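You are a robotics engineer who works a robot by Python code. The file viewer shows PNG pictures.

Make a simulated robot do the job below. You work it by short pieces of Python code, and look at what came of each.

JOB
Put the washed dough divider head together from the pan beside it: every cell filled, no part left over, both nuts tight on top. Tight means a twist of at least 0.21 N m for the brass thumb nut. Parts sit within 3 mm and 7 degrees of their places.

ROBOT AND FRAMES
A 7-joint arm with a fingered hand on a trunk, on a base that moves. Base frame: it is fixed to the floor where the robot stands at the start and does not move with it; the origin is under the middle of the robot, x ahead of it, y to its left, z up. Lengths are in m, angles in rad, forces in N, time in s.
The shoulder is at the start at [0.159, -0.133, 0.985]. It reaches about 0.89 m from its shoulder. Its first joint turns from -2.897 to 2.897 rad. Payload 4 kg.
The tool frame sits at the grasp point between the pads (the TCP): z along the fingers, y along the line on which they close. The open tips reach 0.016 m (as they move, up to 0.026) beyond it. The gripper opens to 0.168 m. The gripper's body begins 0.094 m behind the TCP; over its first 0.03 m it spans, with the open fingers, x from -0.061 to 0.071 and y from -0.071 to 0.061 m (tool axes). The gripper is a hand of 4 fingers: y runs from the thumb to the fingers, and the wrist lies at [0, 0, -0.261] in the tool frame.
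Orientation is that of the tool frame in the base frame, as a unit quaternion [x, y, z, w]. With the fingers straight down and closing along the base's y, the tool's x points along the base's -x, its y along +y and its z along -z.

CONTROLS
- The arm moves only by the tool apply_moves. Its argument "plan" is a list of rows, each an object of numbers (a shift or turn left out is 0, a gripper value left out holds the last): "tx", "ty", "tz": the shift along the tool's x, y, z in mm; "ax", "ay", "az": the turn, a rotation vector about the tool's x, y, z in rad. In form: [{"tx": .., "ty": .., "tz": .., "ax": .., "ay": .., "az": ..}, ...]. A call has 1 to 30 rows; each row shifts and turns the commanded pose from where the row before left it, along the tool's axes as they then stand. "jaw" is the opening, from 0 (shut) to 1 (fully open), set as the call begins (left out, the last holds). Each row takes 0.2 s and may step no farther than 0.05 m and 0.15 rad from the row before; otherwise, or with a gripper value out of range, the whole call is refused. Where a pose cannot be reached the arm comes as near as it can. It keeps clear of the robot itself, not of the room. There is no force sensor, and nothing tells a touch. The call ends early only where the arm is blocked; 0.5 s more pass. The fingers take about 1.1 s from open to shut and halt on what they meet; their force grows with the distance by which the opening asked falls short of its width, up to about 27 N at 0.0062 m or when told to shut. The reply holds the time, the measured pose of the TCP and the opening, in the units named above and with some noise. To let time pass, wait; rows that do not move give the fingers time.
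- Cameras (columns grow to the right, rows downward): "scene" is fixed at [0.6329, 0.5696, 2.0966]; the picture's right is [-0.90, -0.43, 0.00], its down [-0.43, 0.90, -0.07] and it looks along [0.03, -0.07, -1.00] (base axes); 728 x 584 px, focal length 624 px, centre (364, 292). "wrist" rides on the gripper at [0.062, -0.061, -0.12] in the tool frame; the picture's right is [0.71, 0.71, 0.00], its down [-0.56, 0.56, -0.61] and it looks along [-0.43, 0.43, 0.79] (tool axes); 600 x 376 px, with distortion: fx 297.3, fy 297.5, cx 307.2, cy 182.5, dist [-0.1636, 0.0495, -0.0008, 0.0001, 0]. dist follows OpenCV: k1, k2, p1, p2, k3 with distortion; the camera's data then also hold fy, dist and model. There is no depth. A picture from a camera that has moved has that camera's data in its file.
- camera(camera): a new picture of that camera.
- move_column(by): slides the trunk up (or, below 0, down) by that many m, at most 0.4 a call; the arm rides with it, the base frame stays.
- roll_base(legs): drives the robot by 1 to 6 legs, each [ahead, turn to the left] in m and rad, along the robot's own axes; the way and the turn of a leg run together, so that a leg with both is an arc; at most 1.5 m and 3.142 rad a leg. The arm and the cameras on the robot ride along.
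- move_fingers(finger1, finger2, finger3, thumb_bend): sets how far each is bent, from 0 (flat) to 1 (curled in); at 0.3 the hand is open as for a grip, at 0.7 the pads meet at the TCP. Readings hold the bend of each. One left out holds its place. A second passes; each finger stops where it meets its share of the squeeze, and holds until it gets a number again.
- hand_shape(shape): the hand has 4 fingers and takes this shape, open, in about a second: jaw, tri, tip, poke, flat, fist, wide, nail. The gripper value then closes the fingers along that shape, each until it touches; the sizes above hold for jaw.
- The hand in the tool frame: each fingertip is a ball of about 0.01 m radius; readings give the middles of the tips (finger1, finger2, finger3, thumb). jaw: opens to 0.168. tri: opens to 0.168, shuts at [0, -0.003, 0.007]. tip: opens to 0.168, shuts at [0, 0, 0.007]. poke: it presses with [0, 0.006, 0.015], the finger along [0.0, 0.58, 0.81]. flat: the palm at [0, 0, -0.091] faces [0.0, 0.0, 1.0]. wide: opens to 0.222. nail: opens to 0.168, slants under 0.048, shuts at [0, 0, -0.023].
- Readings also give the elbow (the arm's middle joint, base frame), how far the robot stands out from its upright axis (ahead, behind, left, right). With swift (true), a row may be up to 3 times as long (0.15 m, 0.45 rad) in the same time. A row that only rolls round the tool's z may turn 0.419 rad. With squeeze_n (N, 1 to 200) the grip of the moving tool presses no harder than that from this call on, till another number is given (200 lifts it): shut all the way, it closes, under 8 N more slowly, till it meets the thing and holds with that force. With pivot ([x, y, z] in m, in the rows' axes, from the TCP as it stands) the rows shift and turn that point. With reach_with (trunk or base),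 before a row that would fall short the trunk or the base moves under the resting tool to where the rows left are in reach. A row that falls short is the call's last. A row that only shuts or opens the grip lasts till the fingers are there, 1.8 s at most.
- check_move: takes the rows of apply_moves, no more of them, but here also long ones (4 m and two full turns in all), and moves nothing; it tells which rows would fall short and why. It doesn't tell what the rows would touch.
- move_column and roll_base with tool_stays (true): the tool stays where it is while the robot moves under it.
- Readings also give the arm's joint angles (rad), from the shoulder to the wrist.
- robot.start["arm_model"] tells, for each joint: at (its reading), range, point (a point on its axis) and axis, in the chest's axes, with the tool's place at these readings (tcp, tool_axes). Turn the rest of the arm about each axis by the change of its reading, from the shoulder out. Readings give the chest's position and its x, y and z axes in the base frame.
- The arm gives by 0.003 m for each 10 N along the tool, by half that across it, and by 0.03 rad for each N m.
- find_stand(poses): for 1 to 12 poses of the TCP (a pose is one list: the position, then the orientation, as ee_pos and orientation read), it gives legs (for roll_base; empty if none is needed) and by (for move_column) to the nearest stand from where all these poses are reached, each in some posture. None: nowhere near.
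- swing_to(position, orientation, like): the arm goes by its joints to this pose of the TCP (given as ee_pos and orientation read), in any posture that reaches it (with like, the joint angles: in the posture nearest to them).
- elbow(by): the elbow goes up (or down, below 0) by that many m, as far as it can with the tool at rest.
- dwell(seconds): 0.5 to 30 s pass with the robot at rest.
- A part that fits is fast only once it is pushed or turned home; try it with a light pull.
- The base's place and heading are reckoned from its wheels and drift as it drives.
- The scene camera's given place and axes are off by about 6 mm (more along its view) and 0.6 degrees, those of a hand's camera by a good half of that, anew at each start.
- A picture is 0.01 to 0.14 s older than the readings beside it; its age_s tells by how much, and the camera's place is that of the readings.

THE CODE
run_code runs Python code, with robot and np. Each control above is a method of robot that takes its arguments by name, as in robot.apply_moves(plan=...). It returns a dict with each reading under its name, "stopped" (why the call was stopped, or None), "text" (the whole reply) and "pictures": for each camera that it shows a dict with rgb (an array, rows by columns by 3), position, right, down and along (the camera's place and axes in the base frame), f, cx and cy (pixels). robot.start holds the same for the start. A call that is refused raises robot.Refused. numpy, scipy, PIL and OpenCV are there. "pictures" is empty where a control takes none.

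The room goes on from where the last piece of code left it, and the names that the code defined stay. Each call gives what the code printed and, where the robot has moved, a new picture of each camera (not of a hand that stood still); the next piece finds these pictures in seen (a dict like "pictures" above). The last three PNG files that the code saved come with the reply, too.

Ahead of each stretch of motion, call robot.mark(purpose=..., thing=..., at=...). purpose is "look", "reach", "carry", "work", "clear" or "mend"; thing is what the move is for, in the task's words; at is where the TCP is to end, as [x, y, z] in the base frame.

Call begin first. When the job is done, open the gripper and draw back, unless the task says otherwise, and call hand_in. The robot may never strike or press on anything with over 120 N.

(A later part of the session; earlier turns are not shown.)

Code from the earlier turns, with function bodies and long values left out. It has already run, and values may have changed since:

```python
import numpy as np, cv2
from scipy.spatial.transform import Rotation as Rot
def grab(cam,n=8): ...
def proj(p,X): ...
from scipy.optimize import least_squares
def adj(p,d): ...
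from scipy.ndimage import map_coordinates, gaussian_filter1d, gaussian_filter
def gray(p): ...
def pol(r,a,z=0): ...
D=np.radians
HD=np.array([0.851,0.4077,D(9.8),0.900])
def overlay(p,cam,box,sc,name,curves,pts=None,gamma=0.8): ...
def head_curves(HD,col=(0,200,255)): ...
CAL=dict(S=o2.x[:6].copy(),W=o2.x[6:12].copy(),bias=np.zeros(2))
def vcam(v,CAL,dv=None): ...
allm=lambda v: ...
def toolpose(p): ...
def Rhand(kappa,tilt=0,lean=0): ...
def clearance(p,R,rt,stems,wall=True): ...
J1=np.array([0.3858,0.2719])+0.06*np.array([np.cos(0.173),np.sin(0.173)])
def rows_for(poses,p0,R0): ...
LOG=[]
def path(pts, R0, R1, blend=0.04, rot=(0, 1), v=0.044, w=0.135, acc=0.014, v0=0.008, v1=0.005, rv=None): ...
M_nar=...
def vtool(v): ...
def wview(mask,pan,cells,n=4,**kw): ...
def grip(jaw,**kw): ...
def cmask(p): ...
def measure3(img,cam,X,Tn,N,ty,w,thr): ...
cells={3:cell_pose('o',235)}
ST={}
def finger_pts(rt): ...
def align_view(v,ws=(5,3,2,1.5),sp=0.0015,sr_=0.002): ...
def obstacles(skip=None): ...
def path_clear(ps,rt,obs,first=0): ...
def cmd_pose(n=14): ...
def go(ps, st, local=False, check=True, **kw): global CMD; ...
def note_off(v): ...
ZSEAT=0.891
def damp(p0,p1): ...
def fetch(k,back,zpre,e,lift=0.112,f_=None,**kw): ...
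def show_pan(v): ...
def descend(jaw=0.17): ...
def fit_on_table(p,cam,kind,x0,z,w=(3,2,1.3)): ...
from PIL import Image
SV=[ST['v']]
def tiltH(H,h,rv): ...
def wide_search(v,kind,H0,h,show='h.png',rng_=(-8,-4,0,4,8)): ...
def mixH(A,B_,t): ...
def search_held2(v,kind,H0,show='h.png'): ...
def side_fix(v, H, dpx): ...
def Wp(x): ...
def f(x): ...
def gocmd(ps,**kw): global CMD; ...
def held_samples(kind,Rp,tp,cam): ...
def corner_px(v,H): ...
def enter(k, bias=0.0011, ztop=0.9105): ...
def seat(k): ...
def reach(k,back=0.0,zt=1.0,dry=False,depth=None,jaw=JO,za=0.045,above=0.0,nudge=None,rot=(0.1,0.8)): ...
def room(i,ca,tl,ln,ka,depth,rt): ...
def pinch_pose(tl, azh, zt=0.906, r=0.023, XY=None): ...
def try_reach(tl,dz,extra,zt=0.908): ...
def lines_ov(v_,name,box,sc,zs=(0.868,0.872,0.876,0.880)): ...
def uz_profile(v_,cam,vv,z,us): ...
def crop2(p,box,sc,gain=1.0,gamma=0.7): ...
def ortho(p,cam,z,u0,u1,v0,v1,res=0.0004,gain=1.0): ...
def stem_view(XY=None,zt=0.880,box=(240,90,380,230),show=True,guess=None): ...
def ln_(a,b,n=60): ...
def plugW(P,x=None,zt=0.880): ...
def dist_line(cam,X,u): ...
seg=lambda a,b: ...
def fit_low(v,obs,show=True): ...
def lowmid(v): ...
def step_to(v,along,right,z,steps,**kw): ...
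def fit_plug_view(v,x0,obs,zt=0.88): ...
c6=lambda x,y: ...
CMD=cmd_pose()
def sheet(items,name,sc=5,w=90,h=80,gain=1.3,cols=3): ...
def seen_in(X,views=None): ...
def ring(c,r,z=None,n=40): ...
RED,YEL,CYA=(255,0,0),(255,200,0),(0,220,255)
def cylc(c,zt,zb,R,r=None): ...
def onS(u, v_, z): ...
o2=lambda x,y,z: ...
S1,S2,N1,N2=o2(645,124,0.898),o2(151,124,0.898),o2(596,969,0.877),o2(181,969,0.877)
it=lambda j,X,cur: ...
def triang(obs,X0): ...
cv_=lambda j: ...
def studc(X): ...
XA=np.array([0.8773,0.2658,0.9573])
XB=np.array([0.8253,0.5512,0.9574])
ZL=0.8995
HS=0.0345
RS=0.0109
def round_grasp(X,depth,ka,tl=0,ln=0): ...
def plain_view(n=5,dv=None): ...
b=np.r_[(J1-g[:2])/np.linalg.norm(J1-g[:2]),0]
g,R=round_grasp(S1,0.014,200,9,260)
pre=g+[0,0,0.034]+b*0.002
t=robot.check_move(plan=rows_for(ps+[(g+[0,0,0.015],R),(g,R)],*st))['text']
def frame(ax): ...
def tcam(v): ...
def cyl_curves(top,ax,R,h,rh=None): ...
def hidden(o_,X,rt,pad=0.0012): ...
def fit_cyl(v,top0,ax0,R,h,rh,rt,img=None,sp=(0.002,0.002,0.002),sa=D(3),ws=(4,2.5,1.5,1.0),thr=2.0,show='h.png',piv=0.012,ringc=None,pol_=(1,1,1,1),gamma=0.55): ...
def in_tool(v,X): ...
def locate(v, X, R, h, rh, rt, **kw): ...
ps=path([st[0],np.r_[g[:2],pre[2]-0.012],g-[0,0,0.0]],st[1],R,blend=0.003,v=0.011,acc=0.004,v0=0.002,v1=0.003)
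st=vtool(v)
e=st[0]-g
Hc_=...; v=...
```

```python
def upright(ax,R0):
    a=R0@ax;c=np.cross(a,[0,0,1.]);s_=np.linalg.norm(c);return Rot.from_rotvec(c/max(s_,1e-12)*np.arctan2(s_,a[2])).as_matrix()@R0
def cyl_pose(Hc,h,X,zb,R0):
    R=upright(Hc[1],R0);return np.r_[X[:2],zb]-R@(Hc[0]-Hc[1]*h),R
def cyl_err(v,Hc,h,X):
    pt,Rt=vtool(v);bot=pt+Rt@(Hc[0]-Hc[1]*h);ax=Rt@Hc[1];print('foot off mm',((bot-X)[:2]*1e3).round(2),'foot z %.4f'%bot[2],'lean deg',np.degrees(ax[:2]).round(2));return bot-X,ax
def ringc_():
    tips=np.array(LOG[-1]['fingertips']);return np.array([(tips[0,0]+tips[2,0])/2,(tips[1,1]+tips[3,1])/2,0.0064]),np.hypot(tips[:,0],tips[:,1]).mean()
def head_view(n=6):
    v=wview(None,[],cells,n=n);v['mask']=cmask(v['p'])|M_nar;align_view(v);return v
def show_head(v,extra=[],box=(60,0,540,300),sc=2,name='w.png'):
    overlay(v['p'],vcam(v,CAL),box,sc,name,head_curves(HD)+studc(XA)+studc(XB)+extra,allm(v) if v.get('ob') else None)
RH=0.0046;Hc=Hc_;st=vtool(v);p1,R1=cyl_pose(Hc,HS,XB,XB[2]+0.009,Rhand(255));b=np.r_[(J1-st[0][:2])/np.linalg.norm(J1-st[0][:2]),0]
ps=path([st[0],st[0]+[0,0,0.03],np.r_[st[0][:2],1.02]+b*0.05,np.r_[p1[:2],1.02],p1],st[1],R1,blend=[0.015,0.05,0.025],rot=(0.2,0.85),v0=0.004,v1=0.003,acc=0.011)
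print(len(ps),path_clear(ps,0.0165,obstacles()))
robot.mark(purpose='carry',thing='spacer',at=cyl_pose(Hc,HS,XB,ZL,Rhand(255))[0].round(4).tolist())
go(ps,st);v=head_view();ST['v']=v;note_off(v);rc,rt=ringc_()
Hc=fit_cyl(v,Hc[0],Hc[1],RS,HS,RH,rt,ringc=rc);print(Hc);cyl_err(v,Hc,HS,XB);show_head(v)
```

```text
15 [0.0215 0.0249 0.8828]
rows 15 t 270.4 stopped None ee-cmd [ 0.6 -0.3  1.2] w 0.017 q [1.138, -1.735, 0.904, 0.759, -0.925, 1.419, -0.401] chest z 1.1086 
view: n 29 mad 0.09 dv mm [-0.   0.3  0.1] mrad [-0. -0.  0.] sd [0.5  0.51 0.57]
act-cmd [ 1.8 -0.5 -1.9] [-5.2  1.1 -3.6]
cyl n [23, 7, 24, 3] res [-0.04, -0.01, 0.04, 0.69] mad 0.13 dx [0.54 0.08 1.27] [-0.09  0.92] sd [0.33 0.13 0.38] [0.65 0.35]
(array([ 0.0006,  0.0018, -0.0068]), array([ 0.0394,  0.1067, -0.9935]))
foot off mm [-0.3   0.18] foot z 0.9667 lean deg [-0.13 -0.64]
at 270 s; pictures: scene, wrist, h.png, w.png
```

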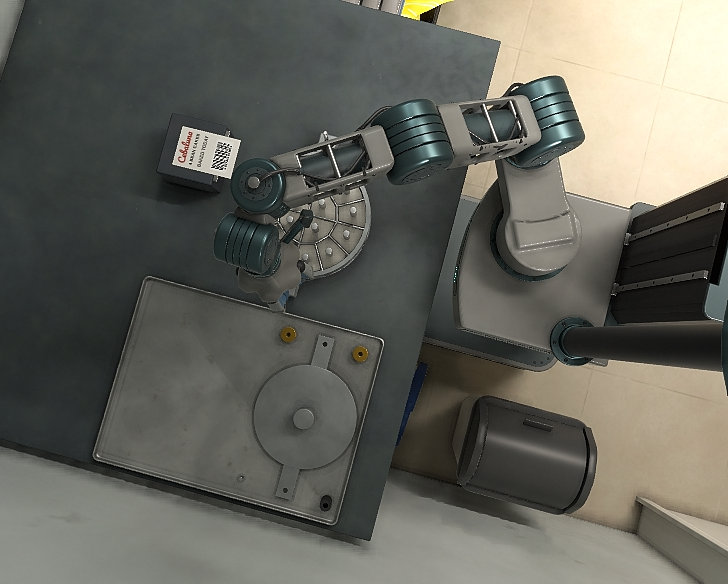

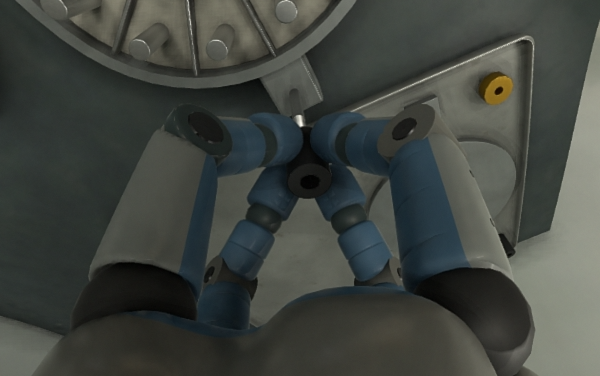

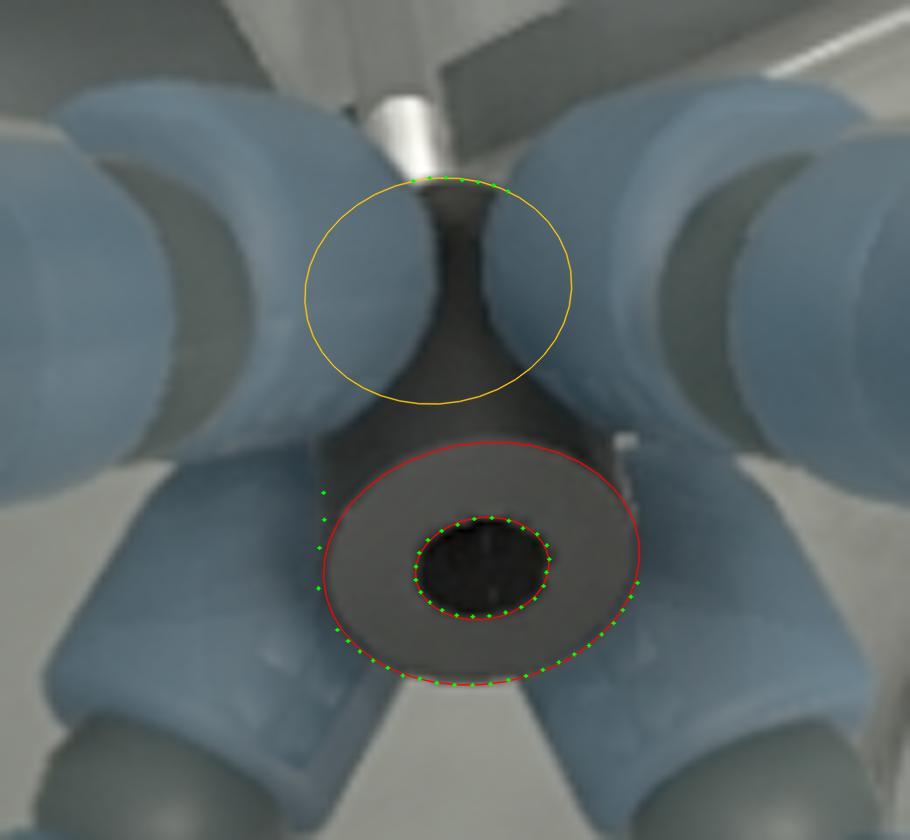

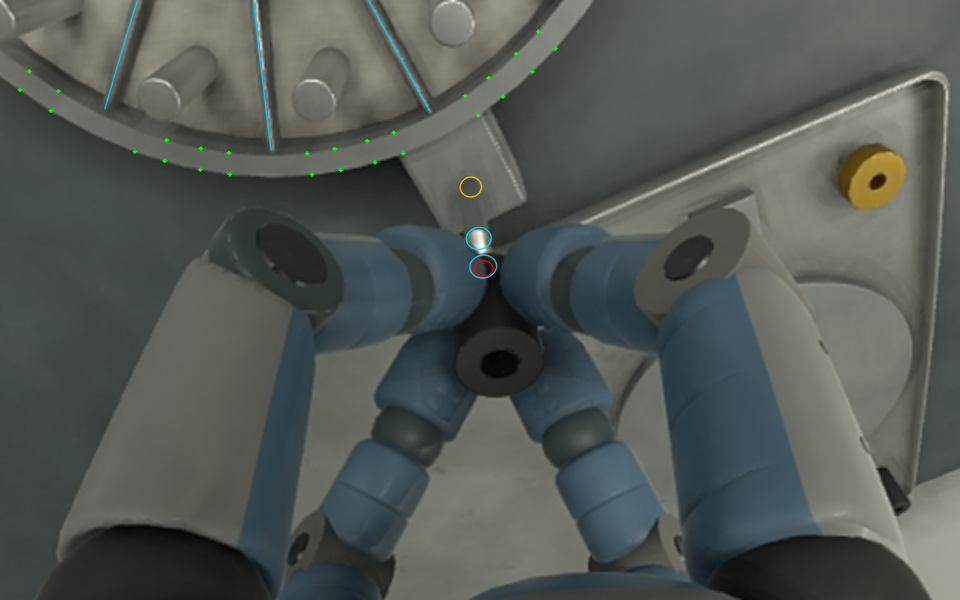

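```python
pq=grab('scene',16);Image.fromarray(crop2(pq,(215,455,345,520),10,gain=1.5)).save('s.png');SV.append(v)
```

```text
at 270 s; pictures: s.png
```

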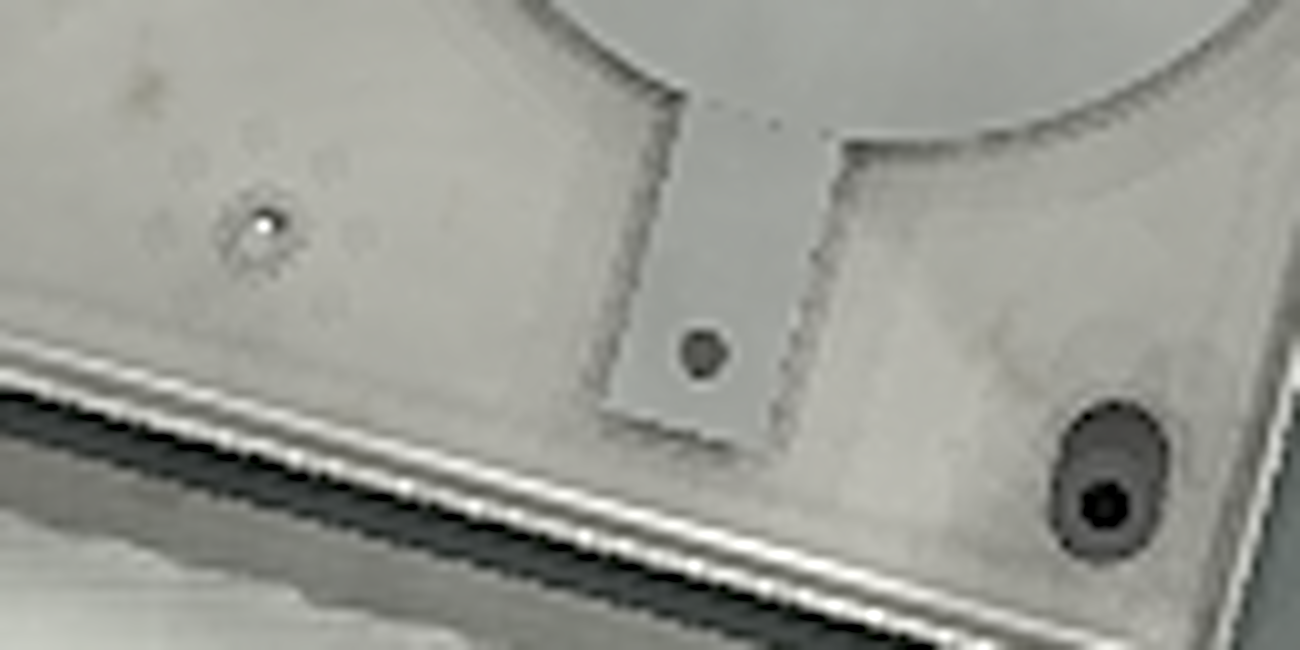

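```python
def cyl_down(X,zb,h,R_,rh,via=None,v_=0.007,fit=True,**kw):
    global Hc
    v=ST['v'];st=vtool(v);p2,R1=cyl_pose(Hc,h,X,zb,st[1]);p2=damp(st[0],p2);pts=[st[0]];z0=(st[0]+st[1]@(Hc[0]-Hc[1]*h))[2]
    if via is not None: pts.append(p2+[0,0,via-zb]);rot=(0,max(0.05,(z0-via)/(z0-zb)))
    else: p2[:2]=0.5*(p2[:2]+st[0][:2]);rot=(0,0.5)
    go(path(pts+[p2],st[1],R1,blend=0.001,rot=rot,v=v_,acc=0.004,v0=0.002,v1=0.002),st,local=True)
    vn=head_view();ST['v']=vn;note_off(vn);print('as held before:',end=' ');cyl_err(vn,Hc,h,X)
    if fit:
        rc,rt=ringc_();Hn=fit_cyl(vn,Hc[0],Hc[1],R_,h,rh,rt,ringc=rc,**kw);print('top moved mm',((Hn[0]-Hc[0])*1e3).round(1));Hc=Hn
        return cyl_err(vn,Hc,h,X)
e,a=cyl_down(XB,XB[2]-0.006,HS,RS,RH,via=XB[2]+0.004)
```

```text
rows 4 t 271.5 stopped None ee-cmd [0.8 0.1 3.5] w 0.017 q [1.168, -1.765, 0.949, 0.719, -0.916, 1.422, -0.41] chest z 1.1088 
view: n 27 mad 0.10 dv mm [-0.4 -0.8 -0.4] mrad [-0.4  0.1 -0.1] sd [0.49 0.5  0.59]
act-cmd [ 1.3 -0.9  2.2] [ 0.1 -0.3 -1.1]
as held before: foot off mm [-0.69 -0.34] foot z 0.9555 lean deg [-0.08 -0.3 ]
cyl n [25, 6, 24, 3] res [-0.05, 0.07, 0.03, 0.5] mad 0.16 dx [-0.01 -0.07  0.26] [-0.11  0.8 ] sd [0.33 0.15 0.39] [0.76 0.36]
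top moved mm [ 0.2 -0.1 -0.3]
foot off mm [-0.72  0.  ] foot z 0.9558 lean deg [-0.18 -1.1 ]
at 272 s; pictures: scene, wrist, h.png
```

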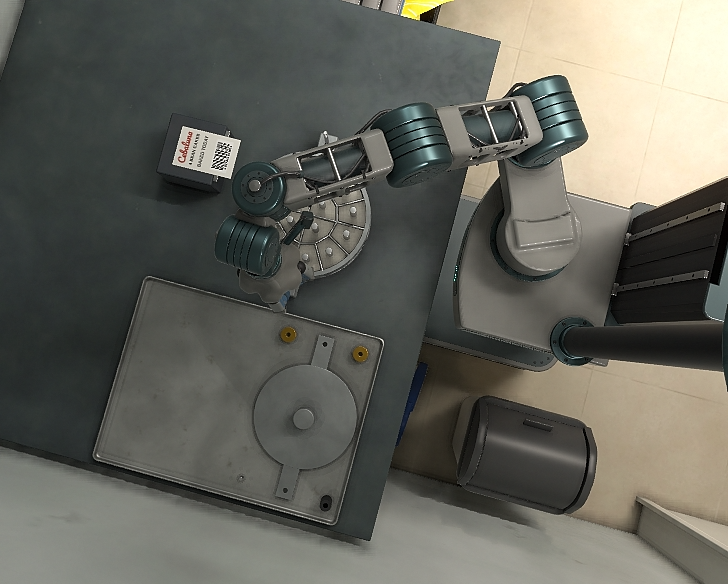

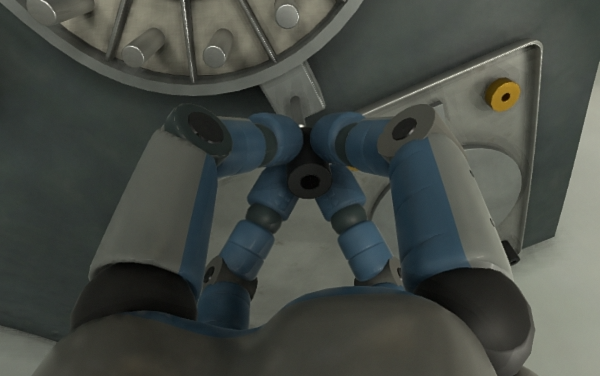

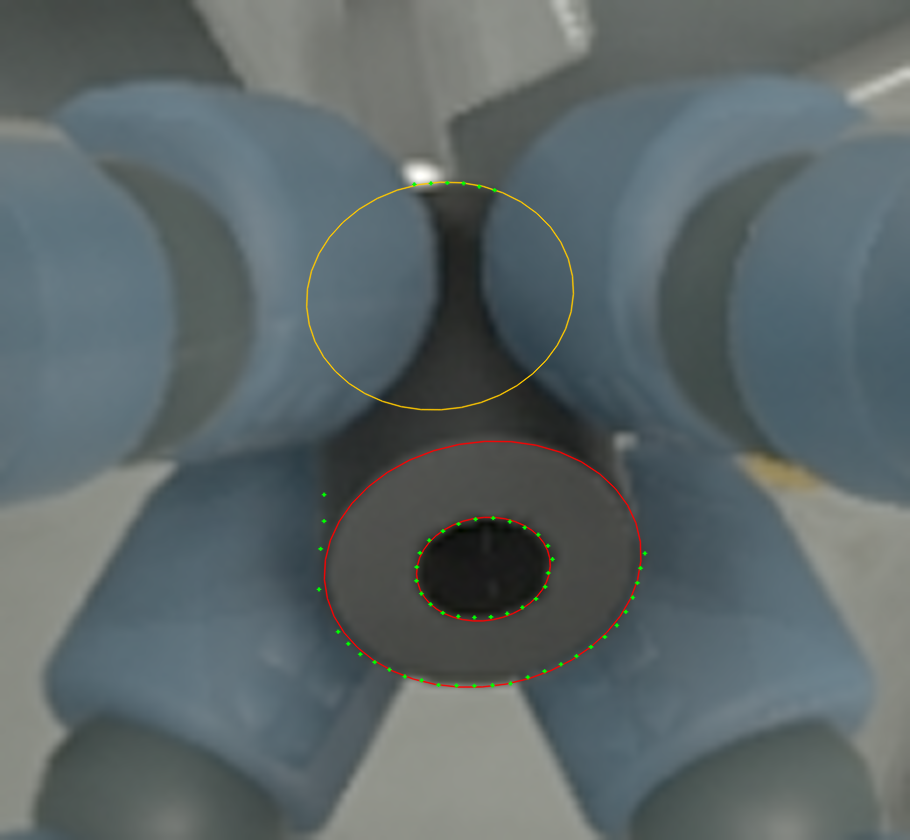

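```python
for l in LOG[-6:]: print(l['time'],l['chest axes'][2],l['chest position'],l['fingertips'])
def reg(va,vb,box):
    x0,y0,x1,y1=box;a=gray(va['p']).astype(np.float32);b_=gray(vb['p']).astype(np.float32);yy,xx=np.mgrid[y0:y1,x0:x1]
    A=a[y0:y1,x0:x1];f=lambda d:(lambda Bv:((Bv-Bv.mean())/Bv.std()-(A-A.mean())/A.std()).ravel())(map_coordinates(b_,[yy+d[1],xx+d[0]],order=3))
    return least_squares(f,[0.01,0.01],diff_step=None,x_scale=1,jac='3-point').x.round(2)
va,vb=SV[-1],ST['v']
for nm,box in (('hole',(296,170,324,194)),('left tip',(262,135,300,160)),('right tip',(315,135,350,160)),('palm',(200,300,280,345))): print(nm,reg(va,vb,box))
show_head(vb,box=(230,60,400,170),sc=6)
```

```text
259.4 [0.0, 0.0, 1.0] [0.3852, 0.2727, 1.1048] [[0.0217, -0.0001, 0.0067], [0.0007, 0.0204, 0.0064], [-0.0206, -0.0002, 0.0057], [-0.0007, -0.0206, 0.0063]]
264.0 [-0.0001, 0.0003, 1.0] [0.3849, 0.2723, 1.1031] [[0.0217, -0.0001, 0.0067], [0.0007, 0.0204, 0.0064], [-0.0207, -0.0005, 0.0055], [0.0001, -0.0207, 0.0069]]
265.6 [-0.0001, 0.0002, 1.0] [0.3849, 0.2722, 1.1026] [[0.0269, 0.0003, 0.0065], [-0.0006, 0.0265, 0.0072], [-0.0265, -0.0002, 0.0067], [-0.0001, -0.0264, 0.007]]
266.9 [0.0, 0.0002, 1.0] [0.3849, 0.2722, 1.1026] [[0.0165, 0.0004, 0.0069], [0.0002, 0.0169, 0.0065], [-0.0169, -0.0003, 0.0063], [0.0009, -0.0158, 0.005]]
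270.4 [0.0, 0.0001, 1.0] [0.3853, 0.2714, 1.1086] [[0.0174, 0.0001, 0.0059], [0.0002, 0.0169, 0.0065], [-0.0169, -0.0003, 0.0063], [0.0009, -0.0158, 0.005]]
271.5 [-0.0003, -0.0001, 1.0] [0.3849, 0.2712, 1.1088] [[0.0174, 0.0001, 0.0059], [0.0002, 0.0169, 0.0065], [-0.0169, -0.0003, 0.0063], [0.0009, -0.0158, 0.005]]
hole [0.15 0.09]
left tip [0.06 0.06]
right tip [0.02 0.02]
palm [-0.11  0.28]
at 272 s; pictures: w.png
```

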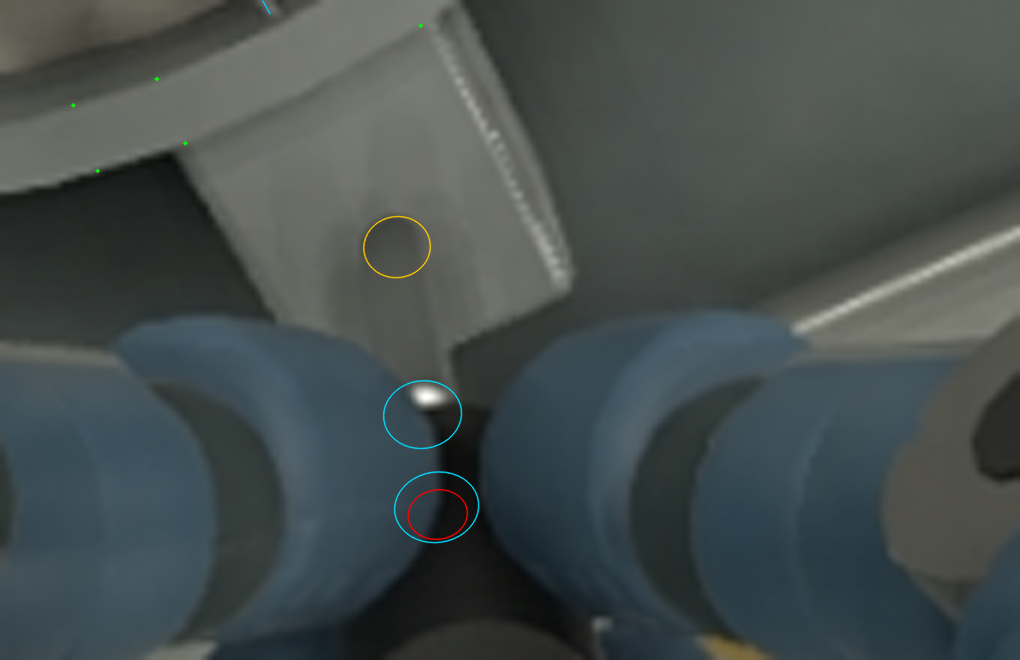

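```python
def load():
    a=np.array(LOG[-1]['chest axes'][2][:2]);return a
def nudge(ds):
    p0=CMD[0].copy();return gocmd([(p0+np.array(d_)*1e-3,CMD[1]) for d_ in ds])
robot.mark(purpose='carry',thing='spacer',at=cyl_pose(Hc,HS,XB,ZL,CMD[1])[0].round(4).tolist())
nudge([(0.6,0.3,0.5),(1.3,0.8,0.3),(1.3,0.8,0)]);print(load())
v=head_view();ST['v']=v;cyl_err(v,Hc,HS,XB);print(reg(vb,v,(296,170,324,194)))
```

```text
rows 3 t 273.0 stopped None ee-cmd [-0.2 -0.2 -0.8] w 0.017 q [1.169, -1.766, 0.962, 0.709, -0.913, 1.422, -0.414] chest z 1.1086 
[0.0001 0.0001]
view: n 27 mad 0.11 dv mm [-0.3 -0.4  0.6] mrad [-0.4 -0.1 -0.1] sd [0.49 0.49 0.58]
foot off mm [0.35 0.39] foot z 0.9526 lean deg [-0.05 -1.09]
[-0.11 -0.15]
at 273 s; pictures: scene, wrist
```

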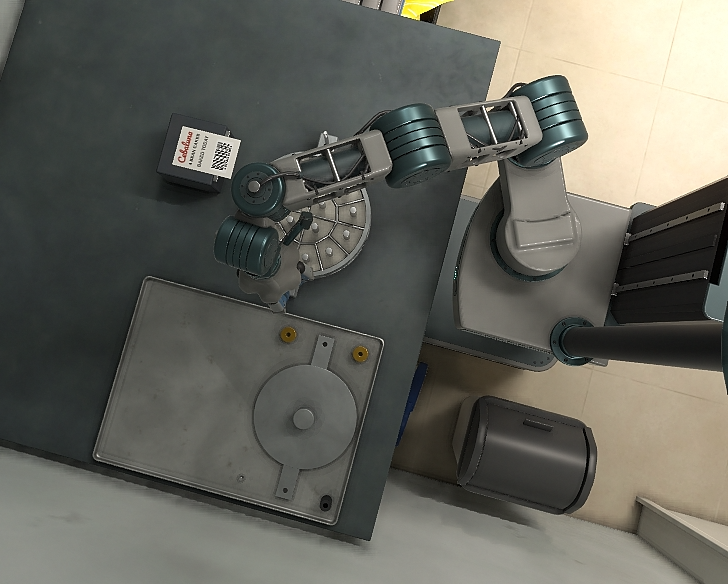

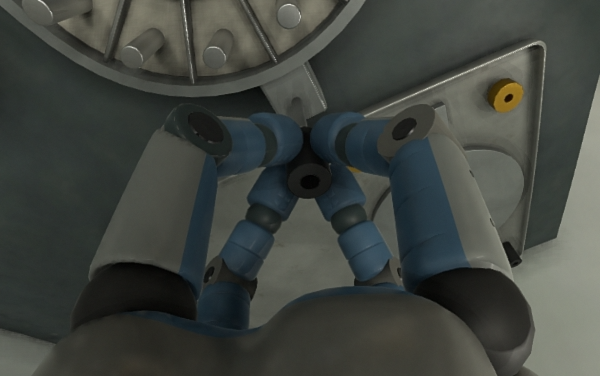

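```python
Hc=(Hc[0],(Hc[1]+Hc_[1])/np.linalg.norm(Hc[1]+Hc_[1]))
e,a=cyl_down(XB,ZL+0.0002,HS,RS,RH,v_=0.013);print(load())
```

```text
rows 7 t 274.7 stopped None ee-cmd [ 0.2 -0.  -0.9] w 0.0175 q [1.3, -1.895, 1.168, 0.508, -0.88, 1.426, -0.45] chest z 1.1086 
view: n 14 mad 0.11 dv mm [-1.   0.3 -0.5] mrad [ 0.1  0.4 -0.1] sd [0.47 0.52 0.65]
act-cmd [ 0.9 -0.8 -0.9] [-1.5  1.8 -2.6]
as held before: foot off mm [0.01 0.33] foot z 0.8998 lean deg [-0.01  0.08]
cyl n [26, 7, 8, 3] res [-0.09, -0.03, -0.83, 0.77] mad 0.19 dx [0.69 0.15 1.17] [-1.59  1.75] sd [0.47 0.15 0.51] [0.87 0.66]
top moved mm [ 0.4 -1.  -1.3]
foot off mm [-0.44  0.45] foot z 0.9010 lean deg [ 1.07 -2.02]
[0.0002 0.0002]
at 275 s; pictures: scene, wrist, h.png
```

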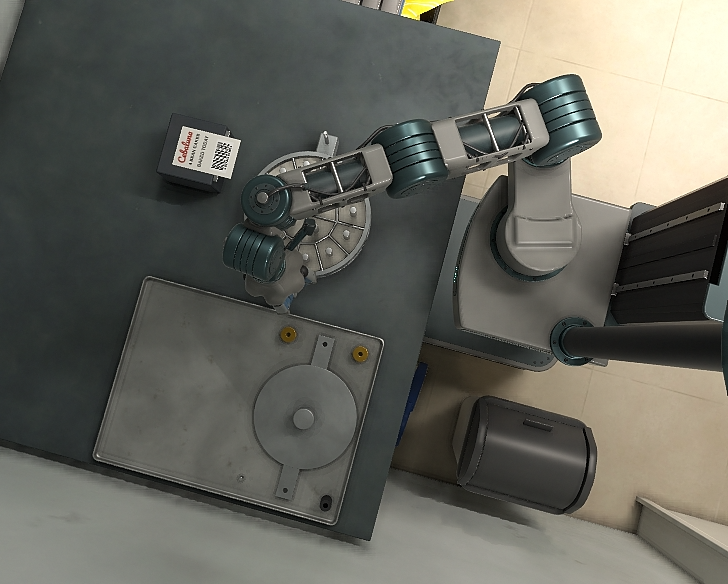

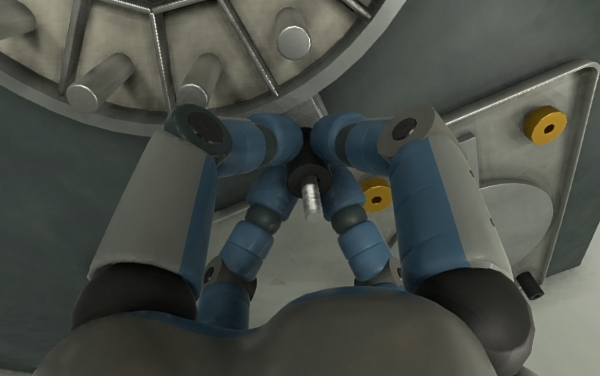

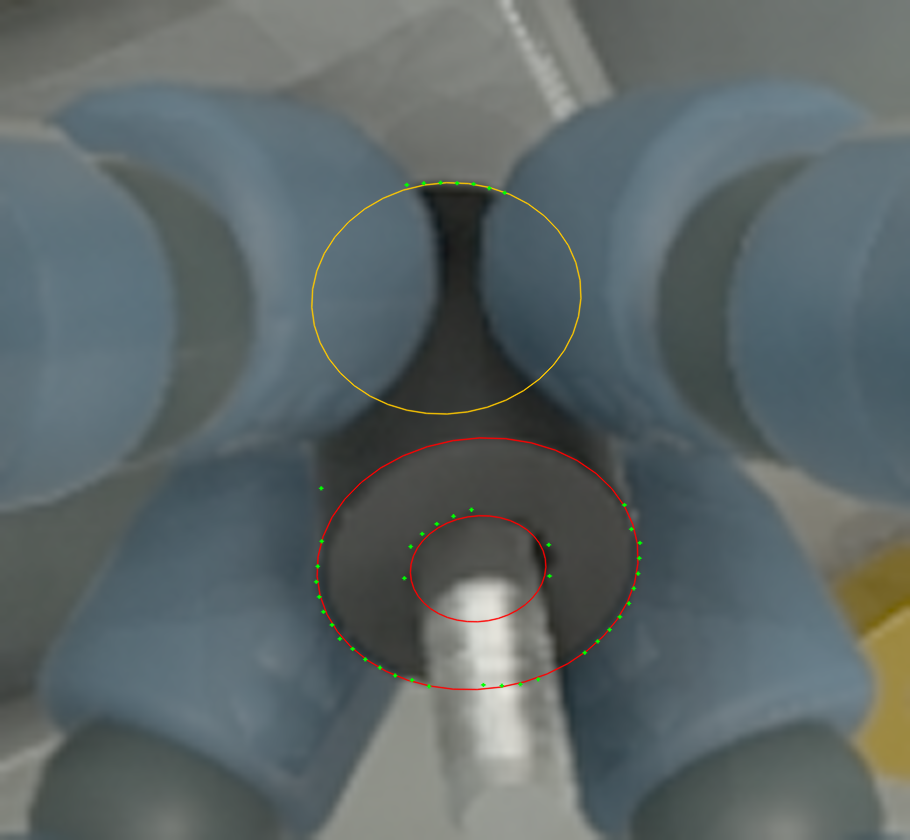

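```python
SV.append(ST['v'])
robot.mark(purpose='clear',thing='spacer',at=(CMD[0]+[0,0,0.07]).round(4).tolist())
grip(0.203)
r_=robot.elbow(by=0.13);LOG.append(r_);print(r_['time'],r_['joint angles'],r_['elbow'],r_['ee_pos'],r_['stopped'],r_['chest position'])
CMD=cmd_pose()
v=head_view();ST['v']=v;note_off(v);SV.append(v)
top,ax=fit_cyl(v,*in_tool(v,np.r_[XB[:2],ZL+HS]),RS,HS,None,0.0265,sa=D(0.5));pt,Rt=vtool(v);print('spacer top',(pt+Rt@top).round(4))
```

```text
t 275.7 w 0.036 tips [[0.0257, -0.0001, 0.006], [-0.0011, 0.0277, 0.0064], [-0.0274, 0.0002, 0.0068], [-0.0004, -0.0267, 0.0062]] bend [0.62, 0.62, 0.62, 0.61] None
277.6 [0.813, -1.517, 0.606, 1.51, -0.216, 1.016, -1.031] [0.6942, 0.3192, 1.3047] [0.8247, 0.5513, 0.9273] None [0.3852, 0.2711, 1.1086]
cmd fit rms 0.28 tips [[0.0261, 0.0, 0.007], [0.0, 0.027, 0.0071], [-0.0267, 0.0, 0.0059], [0.0, -0.027, 0.0071]]
view: n 14 mad 0.12 dv mm [-0.5  0.1 -1.4] mrad [ 0.2  0.5 -0. ] sd [0.47 0.52 0.65]
act-cmd [ 0.7 -1.3 -1. ] [-1.5  2.9 -2.6]
cyl n [25, 16, 0, 14] res [-0.07, 0.0, None, 0.35] mad 0.13 dx [-0.73  0.04 -2.72] [0.19 0.09] sd [0.37 0.08 0.43] [0.24 0.43]
spacer top [0.8255 0.5519 0.9313]
at 278 s; pictures: scene, wrist, h.png
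```

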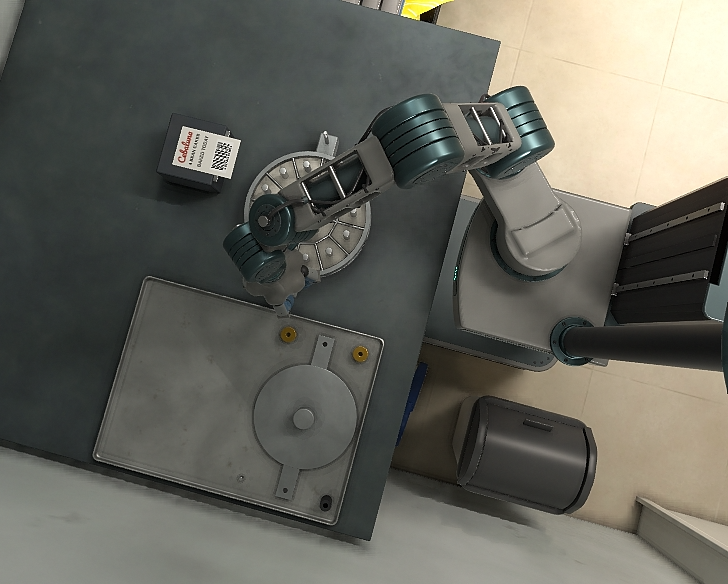

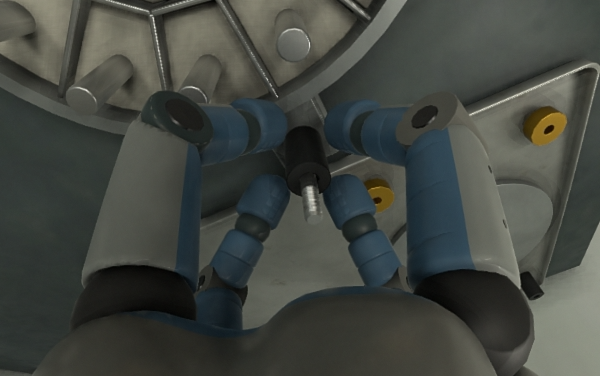

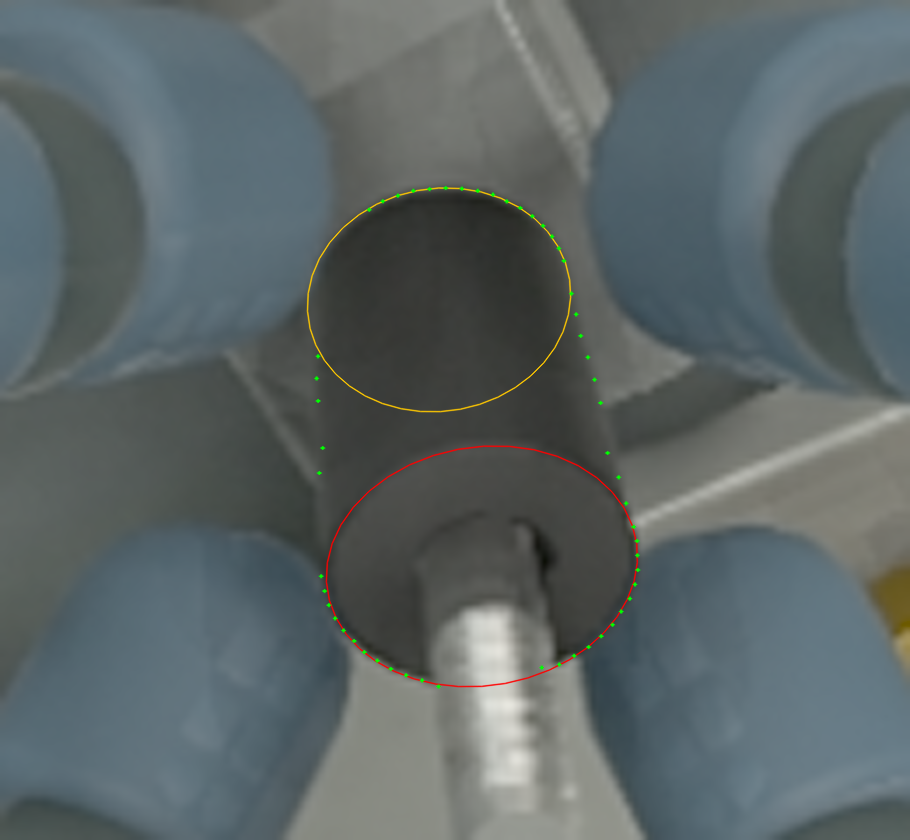

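```python
RS,HS,RH=0.01072,0.034,0.0045;S2[2]=0.864+HS
g,R=round_grasp(S2,0.0115,200,7.5,268);st=vtool(ST['v']);pre=g+[0,0,0.030]
ps=path([st[0],np.r_[st[0][:2],1.02],np.r_[g[:2],0.99]+[0.004,-0.02,0],pre],st[1],R,blend=[0.035,0.045],rot=(0.15,0.85),v0=0.005,v1=0.004,acc=0.012,w=0.145)
print(len(ps),path_clear(ps,0.0265,obstacles(),1),clearance(g,R,0.0265,[]))
t=robot.check_move(plan=rows_for(ps+[(g+[0,0,0.015],R),(g,R)],*st))['text'];print(t[:200])
if t.startswith('every'):
    robot.mark(purpose='reach',thing='spacer',at=g.round(4).tolist())
    go(ps,st);v=plain_view();ST['v']=v;SV.append(v)
    locate(v,S2,RS,HS,RH,0.0265);note_off(v);st=vtool(v);print('off',((st[0]-pre)*1e3).round(1))
    Image.fromarray(crop2(v['p'],(0,0,600,376),2,gain=1.4)).save('w.png')
```

```text
16 [0.0119 0.0205 0.9025] (9, np.float64(0.02054954184665264), np.float64(0.8725419030611007))
every row is in reach
fingertips at the last pose, as now bent (base frame): [[0.558, 0.904, 0.888], [0.593, 0.917, 0.89], [0.606, 0.881, 0.886], [0.57, 0.868, 0.883]]
rows 16 t 281.3 stopped None ee-cmd [0.1 0.9 1.2] w 0.0347 q [-0.208, -1.23, 0.929, 0.956, 0.028, 1.126, 0.449] chest z 1.1086 
cyl n [25, 22, 24, 8] res [-0.09, -0.01, -0.05, 0.49] mad 0.09 dx [ 0.97 -2.16  0.39] [-0.11  0.11] sd [0.27 0.07 0.43] [0.18 0.22]
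view shift [ 1.7 -1.7 -0.4]
act-cmd [ 1.4 -2.7 -0.2] [-0.2  1.5  0.2]
off [ 0.7 -1.   0.2]
at 281 s; pictures: scene, wrist, h.png, w.png
```

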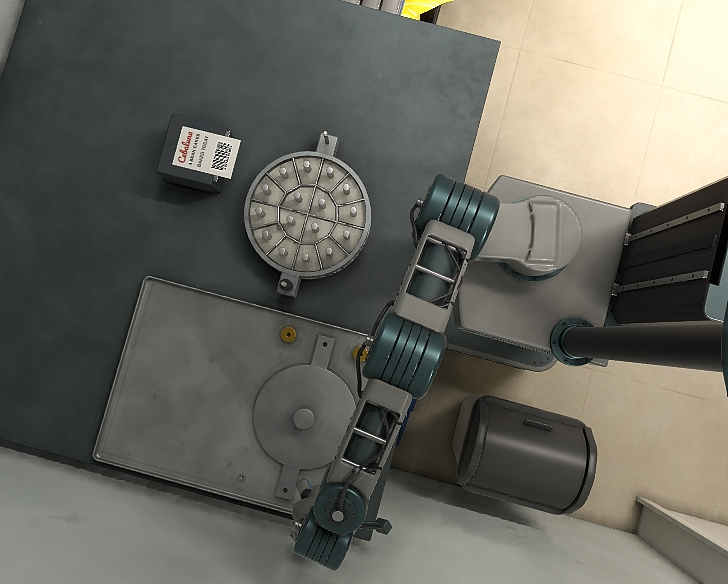

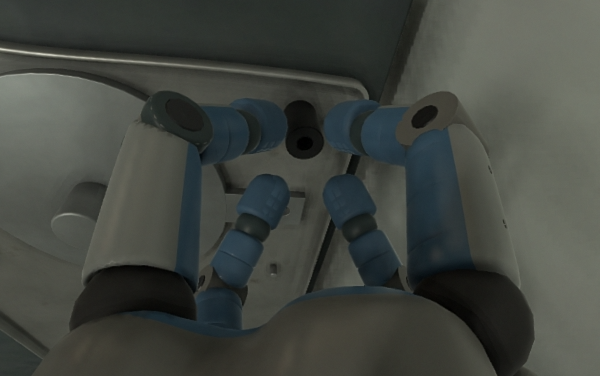

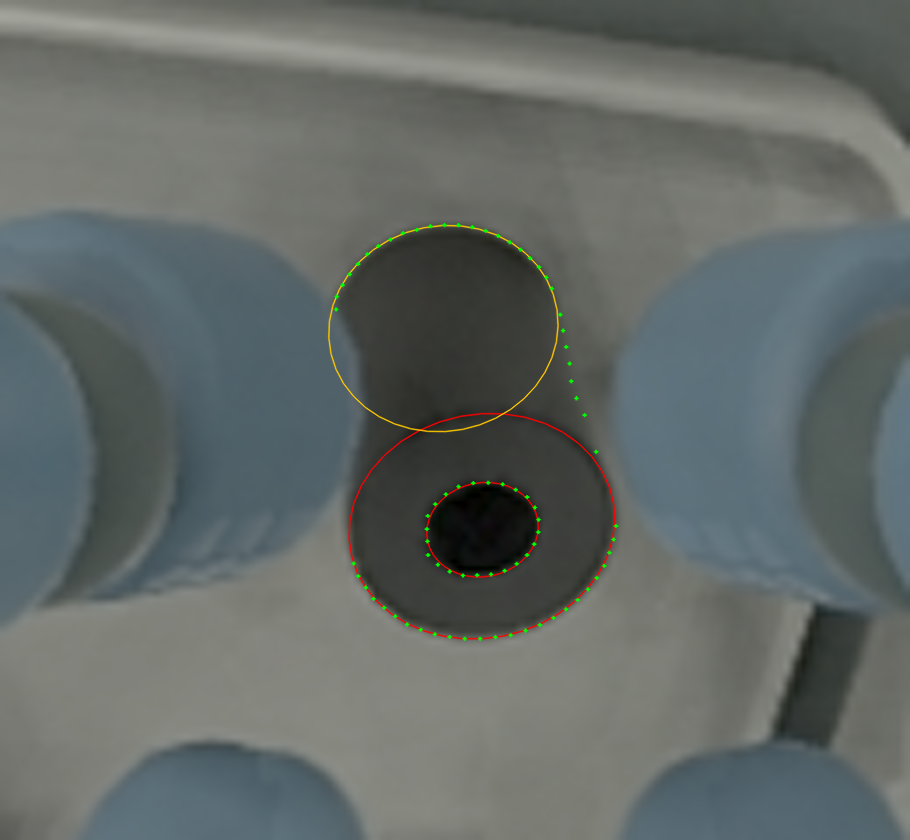

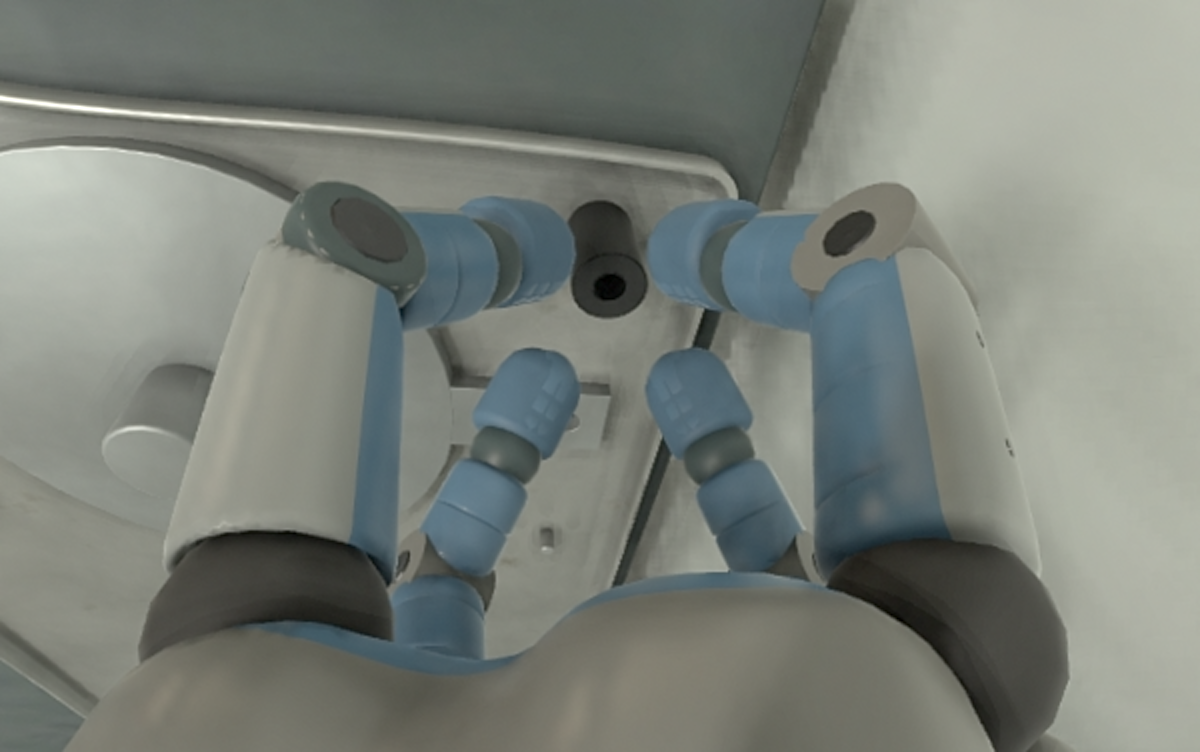

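```python
g2=damp(st[0],g)
go(path([st[0],np.r_[g2[:2],pre[2]-0.010],g2],st[1],R,blend=0.003,v=0.011,acc=0.004,v0=0.003,v1=0.003),st,local=True)
v=plain_view(dv=v['dv']);locate(v,S2,RS,HS,RH,0.0265,show=None);st=vtool(v);e=st[0]-g;print('off',(e*1e3).round(1));ST['v']=v
if np.linalg.norm(e[:2])<0.003:
    H0=in_tool(v,S2);grip(0.0,squeeze_n=15);rc,rt=ringc_()
    v=plain_view(dv=v['dv']);ST['v']=v;Hc=Hc_=fit_cyl(v,H0[0],H0[1],RS,HS,RH,rt,ringc=rc,show=None);print(H0,Hc)
    st=vtool(v);p1,R1=cyl_pose(Hc,HS,XA,XA[2]+0.007,Rhand(125));b=np.r_[(J1-st[0][:2])/np.linalg.norm(J1-st[0][:2]),0]
    ps=path([st[0],st[0]+[0,0,0.035],np.r_[st[0][:2],1.02]+b*0.05,np.r_[p1[:2],1.02],p1],st[1],R1,blend=[0.015,0.05,0.025],rot=(0.15,0.85),v0=0.004,v1=0.003,acc=0.011,v=0.047)
    print(len(ps),path_clear(ps,0.0165,obstacles()))
    robot.mark(purpose='carry',thing='spacer',at=cyl_pose(Hc,HS,XA,ZL,Rhand(125))[0].round(4).tolist())
    go(ps,st);v=head_view();ST['v']=v;note_off(v);rc,rt=ringc_();SV.append(v)
    Hc=fit_cyl(v,Hc[0],Hc[1],RS,HS,RH,rt,ringc=rc);print(Hc);cyl_err(v,Hc,HS,XA);show_head(v);print(load())
```

```text
rows 5 t 282.7 stopped None ee-cmd [-1.  -1.  -0.7] w 0.0347 q [-0.199, -1.241, 0.976, 0.979, 0.024, 1.056, 0.454] chest z 1.1086 
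cyl n [29, 17, 24, 18] res [-0.01, 0.03, -0.03, 0.07] mad 0.11 dx [-1.75  0.35 -0.74] [0.21 0.15] sd [0.24 0.06 0.29] [0.19 0.22]
view shift [-1.7 -0.3  0.7]
off [-0.8 -1.3  0.2]
t 284.1 w 0.0167 tips [[0.0159, -0.0005, 0.0062], [-0.0003, 0.0186, 0.0067], [-0.0175, -0.0005, 0.0064], [-0.0001, -0.0162, 0.0065]] bend [0.67, 0.66, 0.66, 0.66] None
cyl n [27, 6, 24, 2] res [-0.08, -0.05, -0.08, 0.31] mad 0.13 dx [0.48 1.13 0.75] [-2.62  0.76] sd [0.32 0.15 0.38] [0.75 0.35]
(array([ 0.0007,  0.0026, -0.0046]), array([ 0.0476,  0.1207, -0.9916])) (array([-0.    ,  0.001 , -0.0056]), array([ 0.0246,  0.0792, -0.9966]))
21 [0.0196 0.0214 0.8832]
rows 21 t 288.7 stopped None ee-cmd [-1.6 -1.6 -0.4] w 0.0168 q [1.208, -1.407, 0.159, 1.918, 0.033, 0.983, 0.517] chest z 1.1078 
view: n 28 mad 0.09 dv mm [ 1.6 -0.7 -1. ] mrad [-0.4 -0.3 -0.3] sd [0.55 0.46 0.69]
act-cmd [ 0.  -3.9 -1.5] [3.  1.  0.2]
cyl n [16, 7, 24, 1] res [-0.15, -0.16, -0.06, 0.87] mad 0.16 dx [ 0.39 -0.27  0.88] [0.12 0.76] sd [0.36 0.17 0.45] [0.79 0.35]
(array([ 0.0006,  0.0009, -0.0065]), array([ 0.0354,  0.0712, -0.9968]))
foot off mm [-1.65 -2.59] foot z 0.9648 lean deg [-0.32  0.48]
[0. 0.]
at 289 s; pictures: scene, wrist, h.png, w.png
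```

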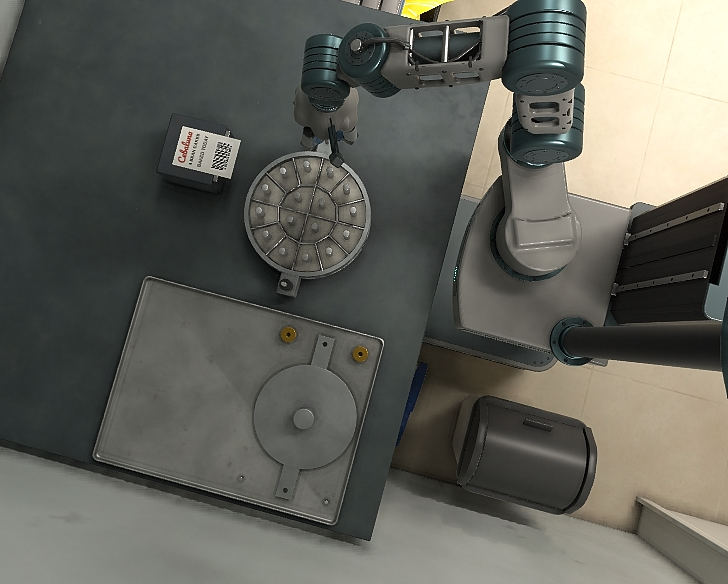

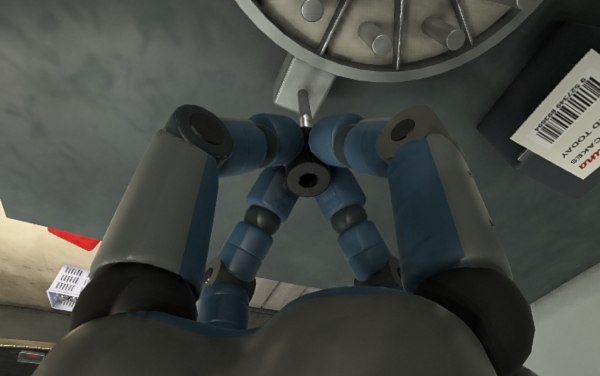

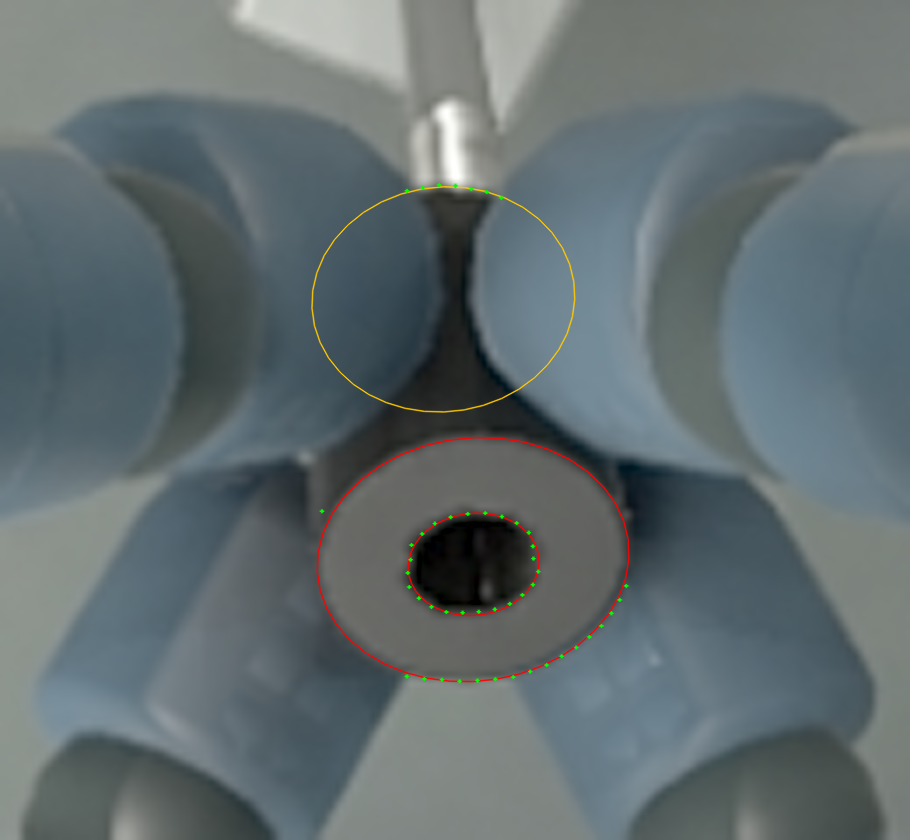

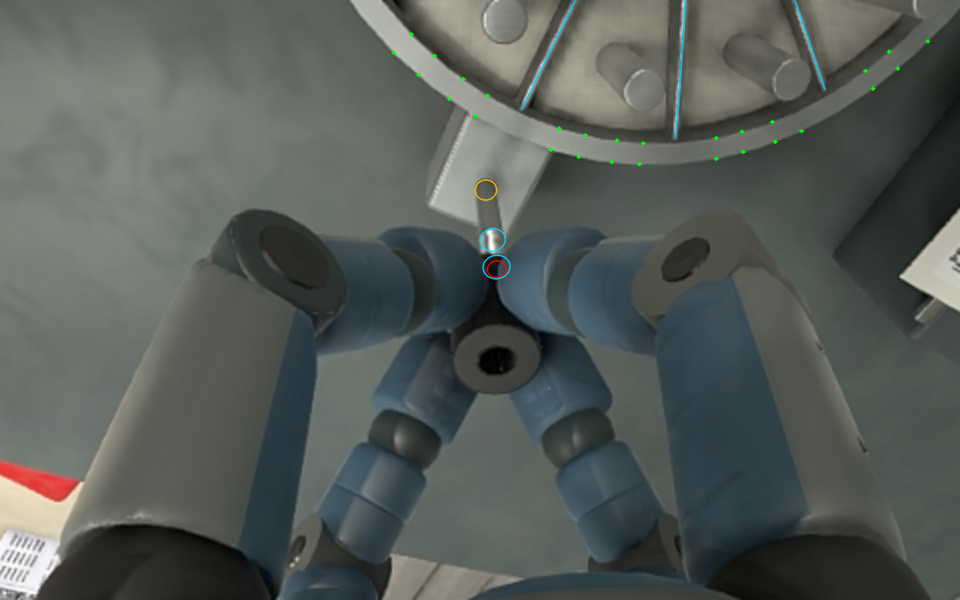

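```python
e,a=cyl_down(XA,XA[2]+0.002,HS,RS,RH,via=XA[2]+0.004,v_=0.004,show=None);v=ST['v'];pt,Rt=vtool(v);print(load())
def tow(v,cur): pt,Rt=vtool(v);return [(pt+C@Rt.T,c_) for C,c_ in cur]
def foot_curves(v,Hc,h,R_,rh): return tow(v,[(ring([0,0,-h],r)@frame(Hc[1]).T+Hc[0],(0,255,0)) for r in (R_,rh)])
show_head(v,foot_curves(v,Hc,HS,RS,RH),box=(250,70,370,170),sc=8)
```

```text
rows 2 t 289.6 stopped None ee-cmd [-0.8 -1.9 -0.8] w 0.0168 q [1.204, -1.396, 0.176, 1.916, 0.017, 0.969, 0.525] chest z 1.1078 
view: n 28 mad 0.14 dv mm [ 1.8 -0.7 -0.7] mrad [-0.4 -0.5 -0.3] sd [0.54 0.46 0.68]
act-cmd [ 0.9 -2.8 -0.6] [ 0.8 -2.6 -1.5]
as held before: foot off mm [0.43 0.3 ] foot z 0.9603 lean deg [-0.2   0.12]
cyl n [16, 7, 24, 1] res [-0.14, -0.01, -0.03, 0.85] mad 0.15 dx [-0.01 -0.02  0.01] [-0.1   0.08] sd [0.36 0.18 0.47] [0.87 0.36]
top moved mm [ 0. -0. -0.]
foot off mm [0.5 0.3] foot z 0.9603 lean deg [-0.34  0.13]
[0.0001 0.0001]
at 290 s; pictures: scene, wrist, w.png
```

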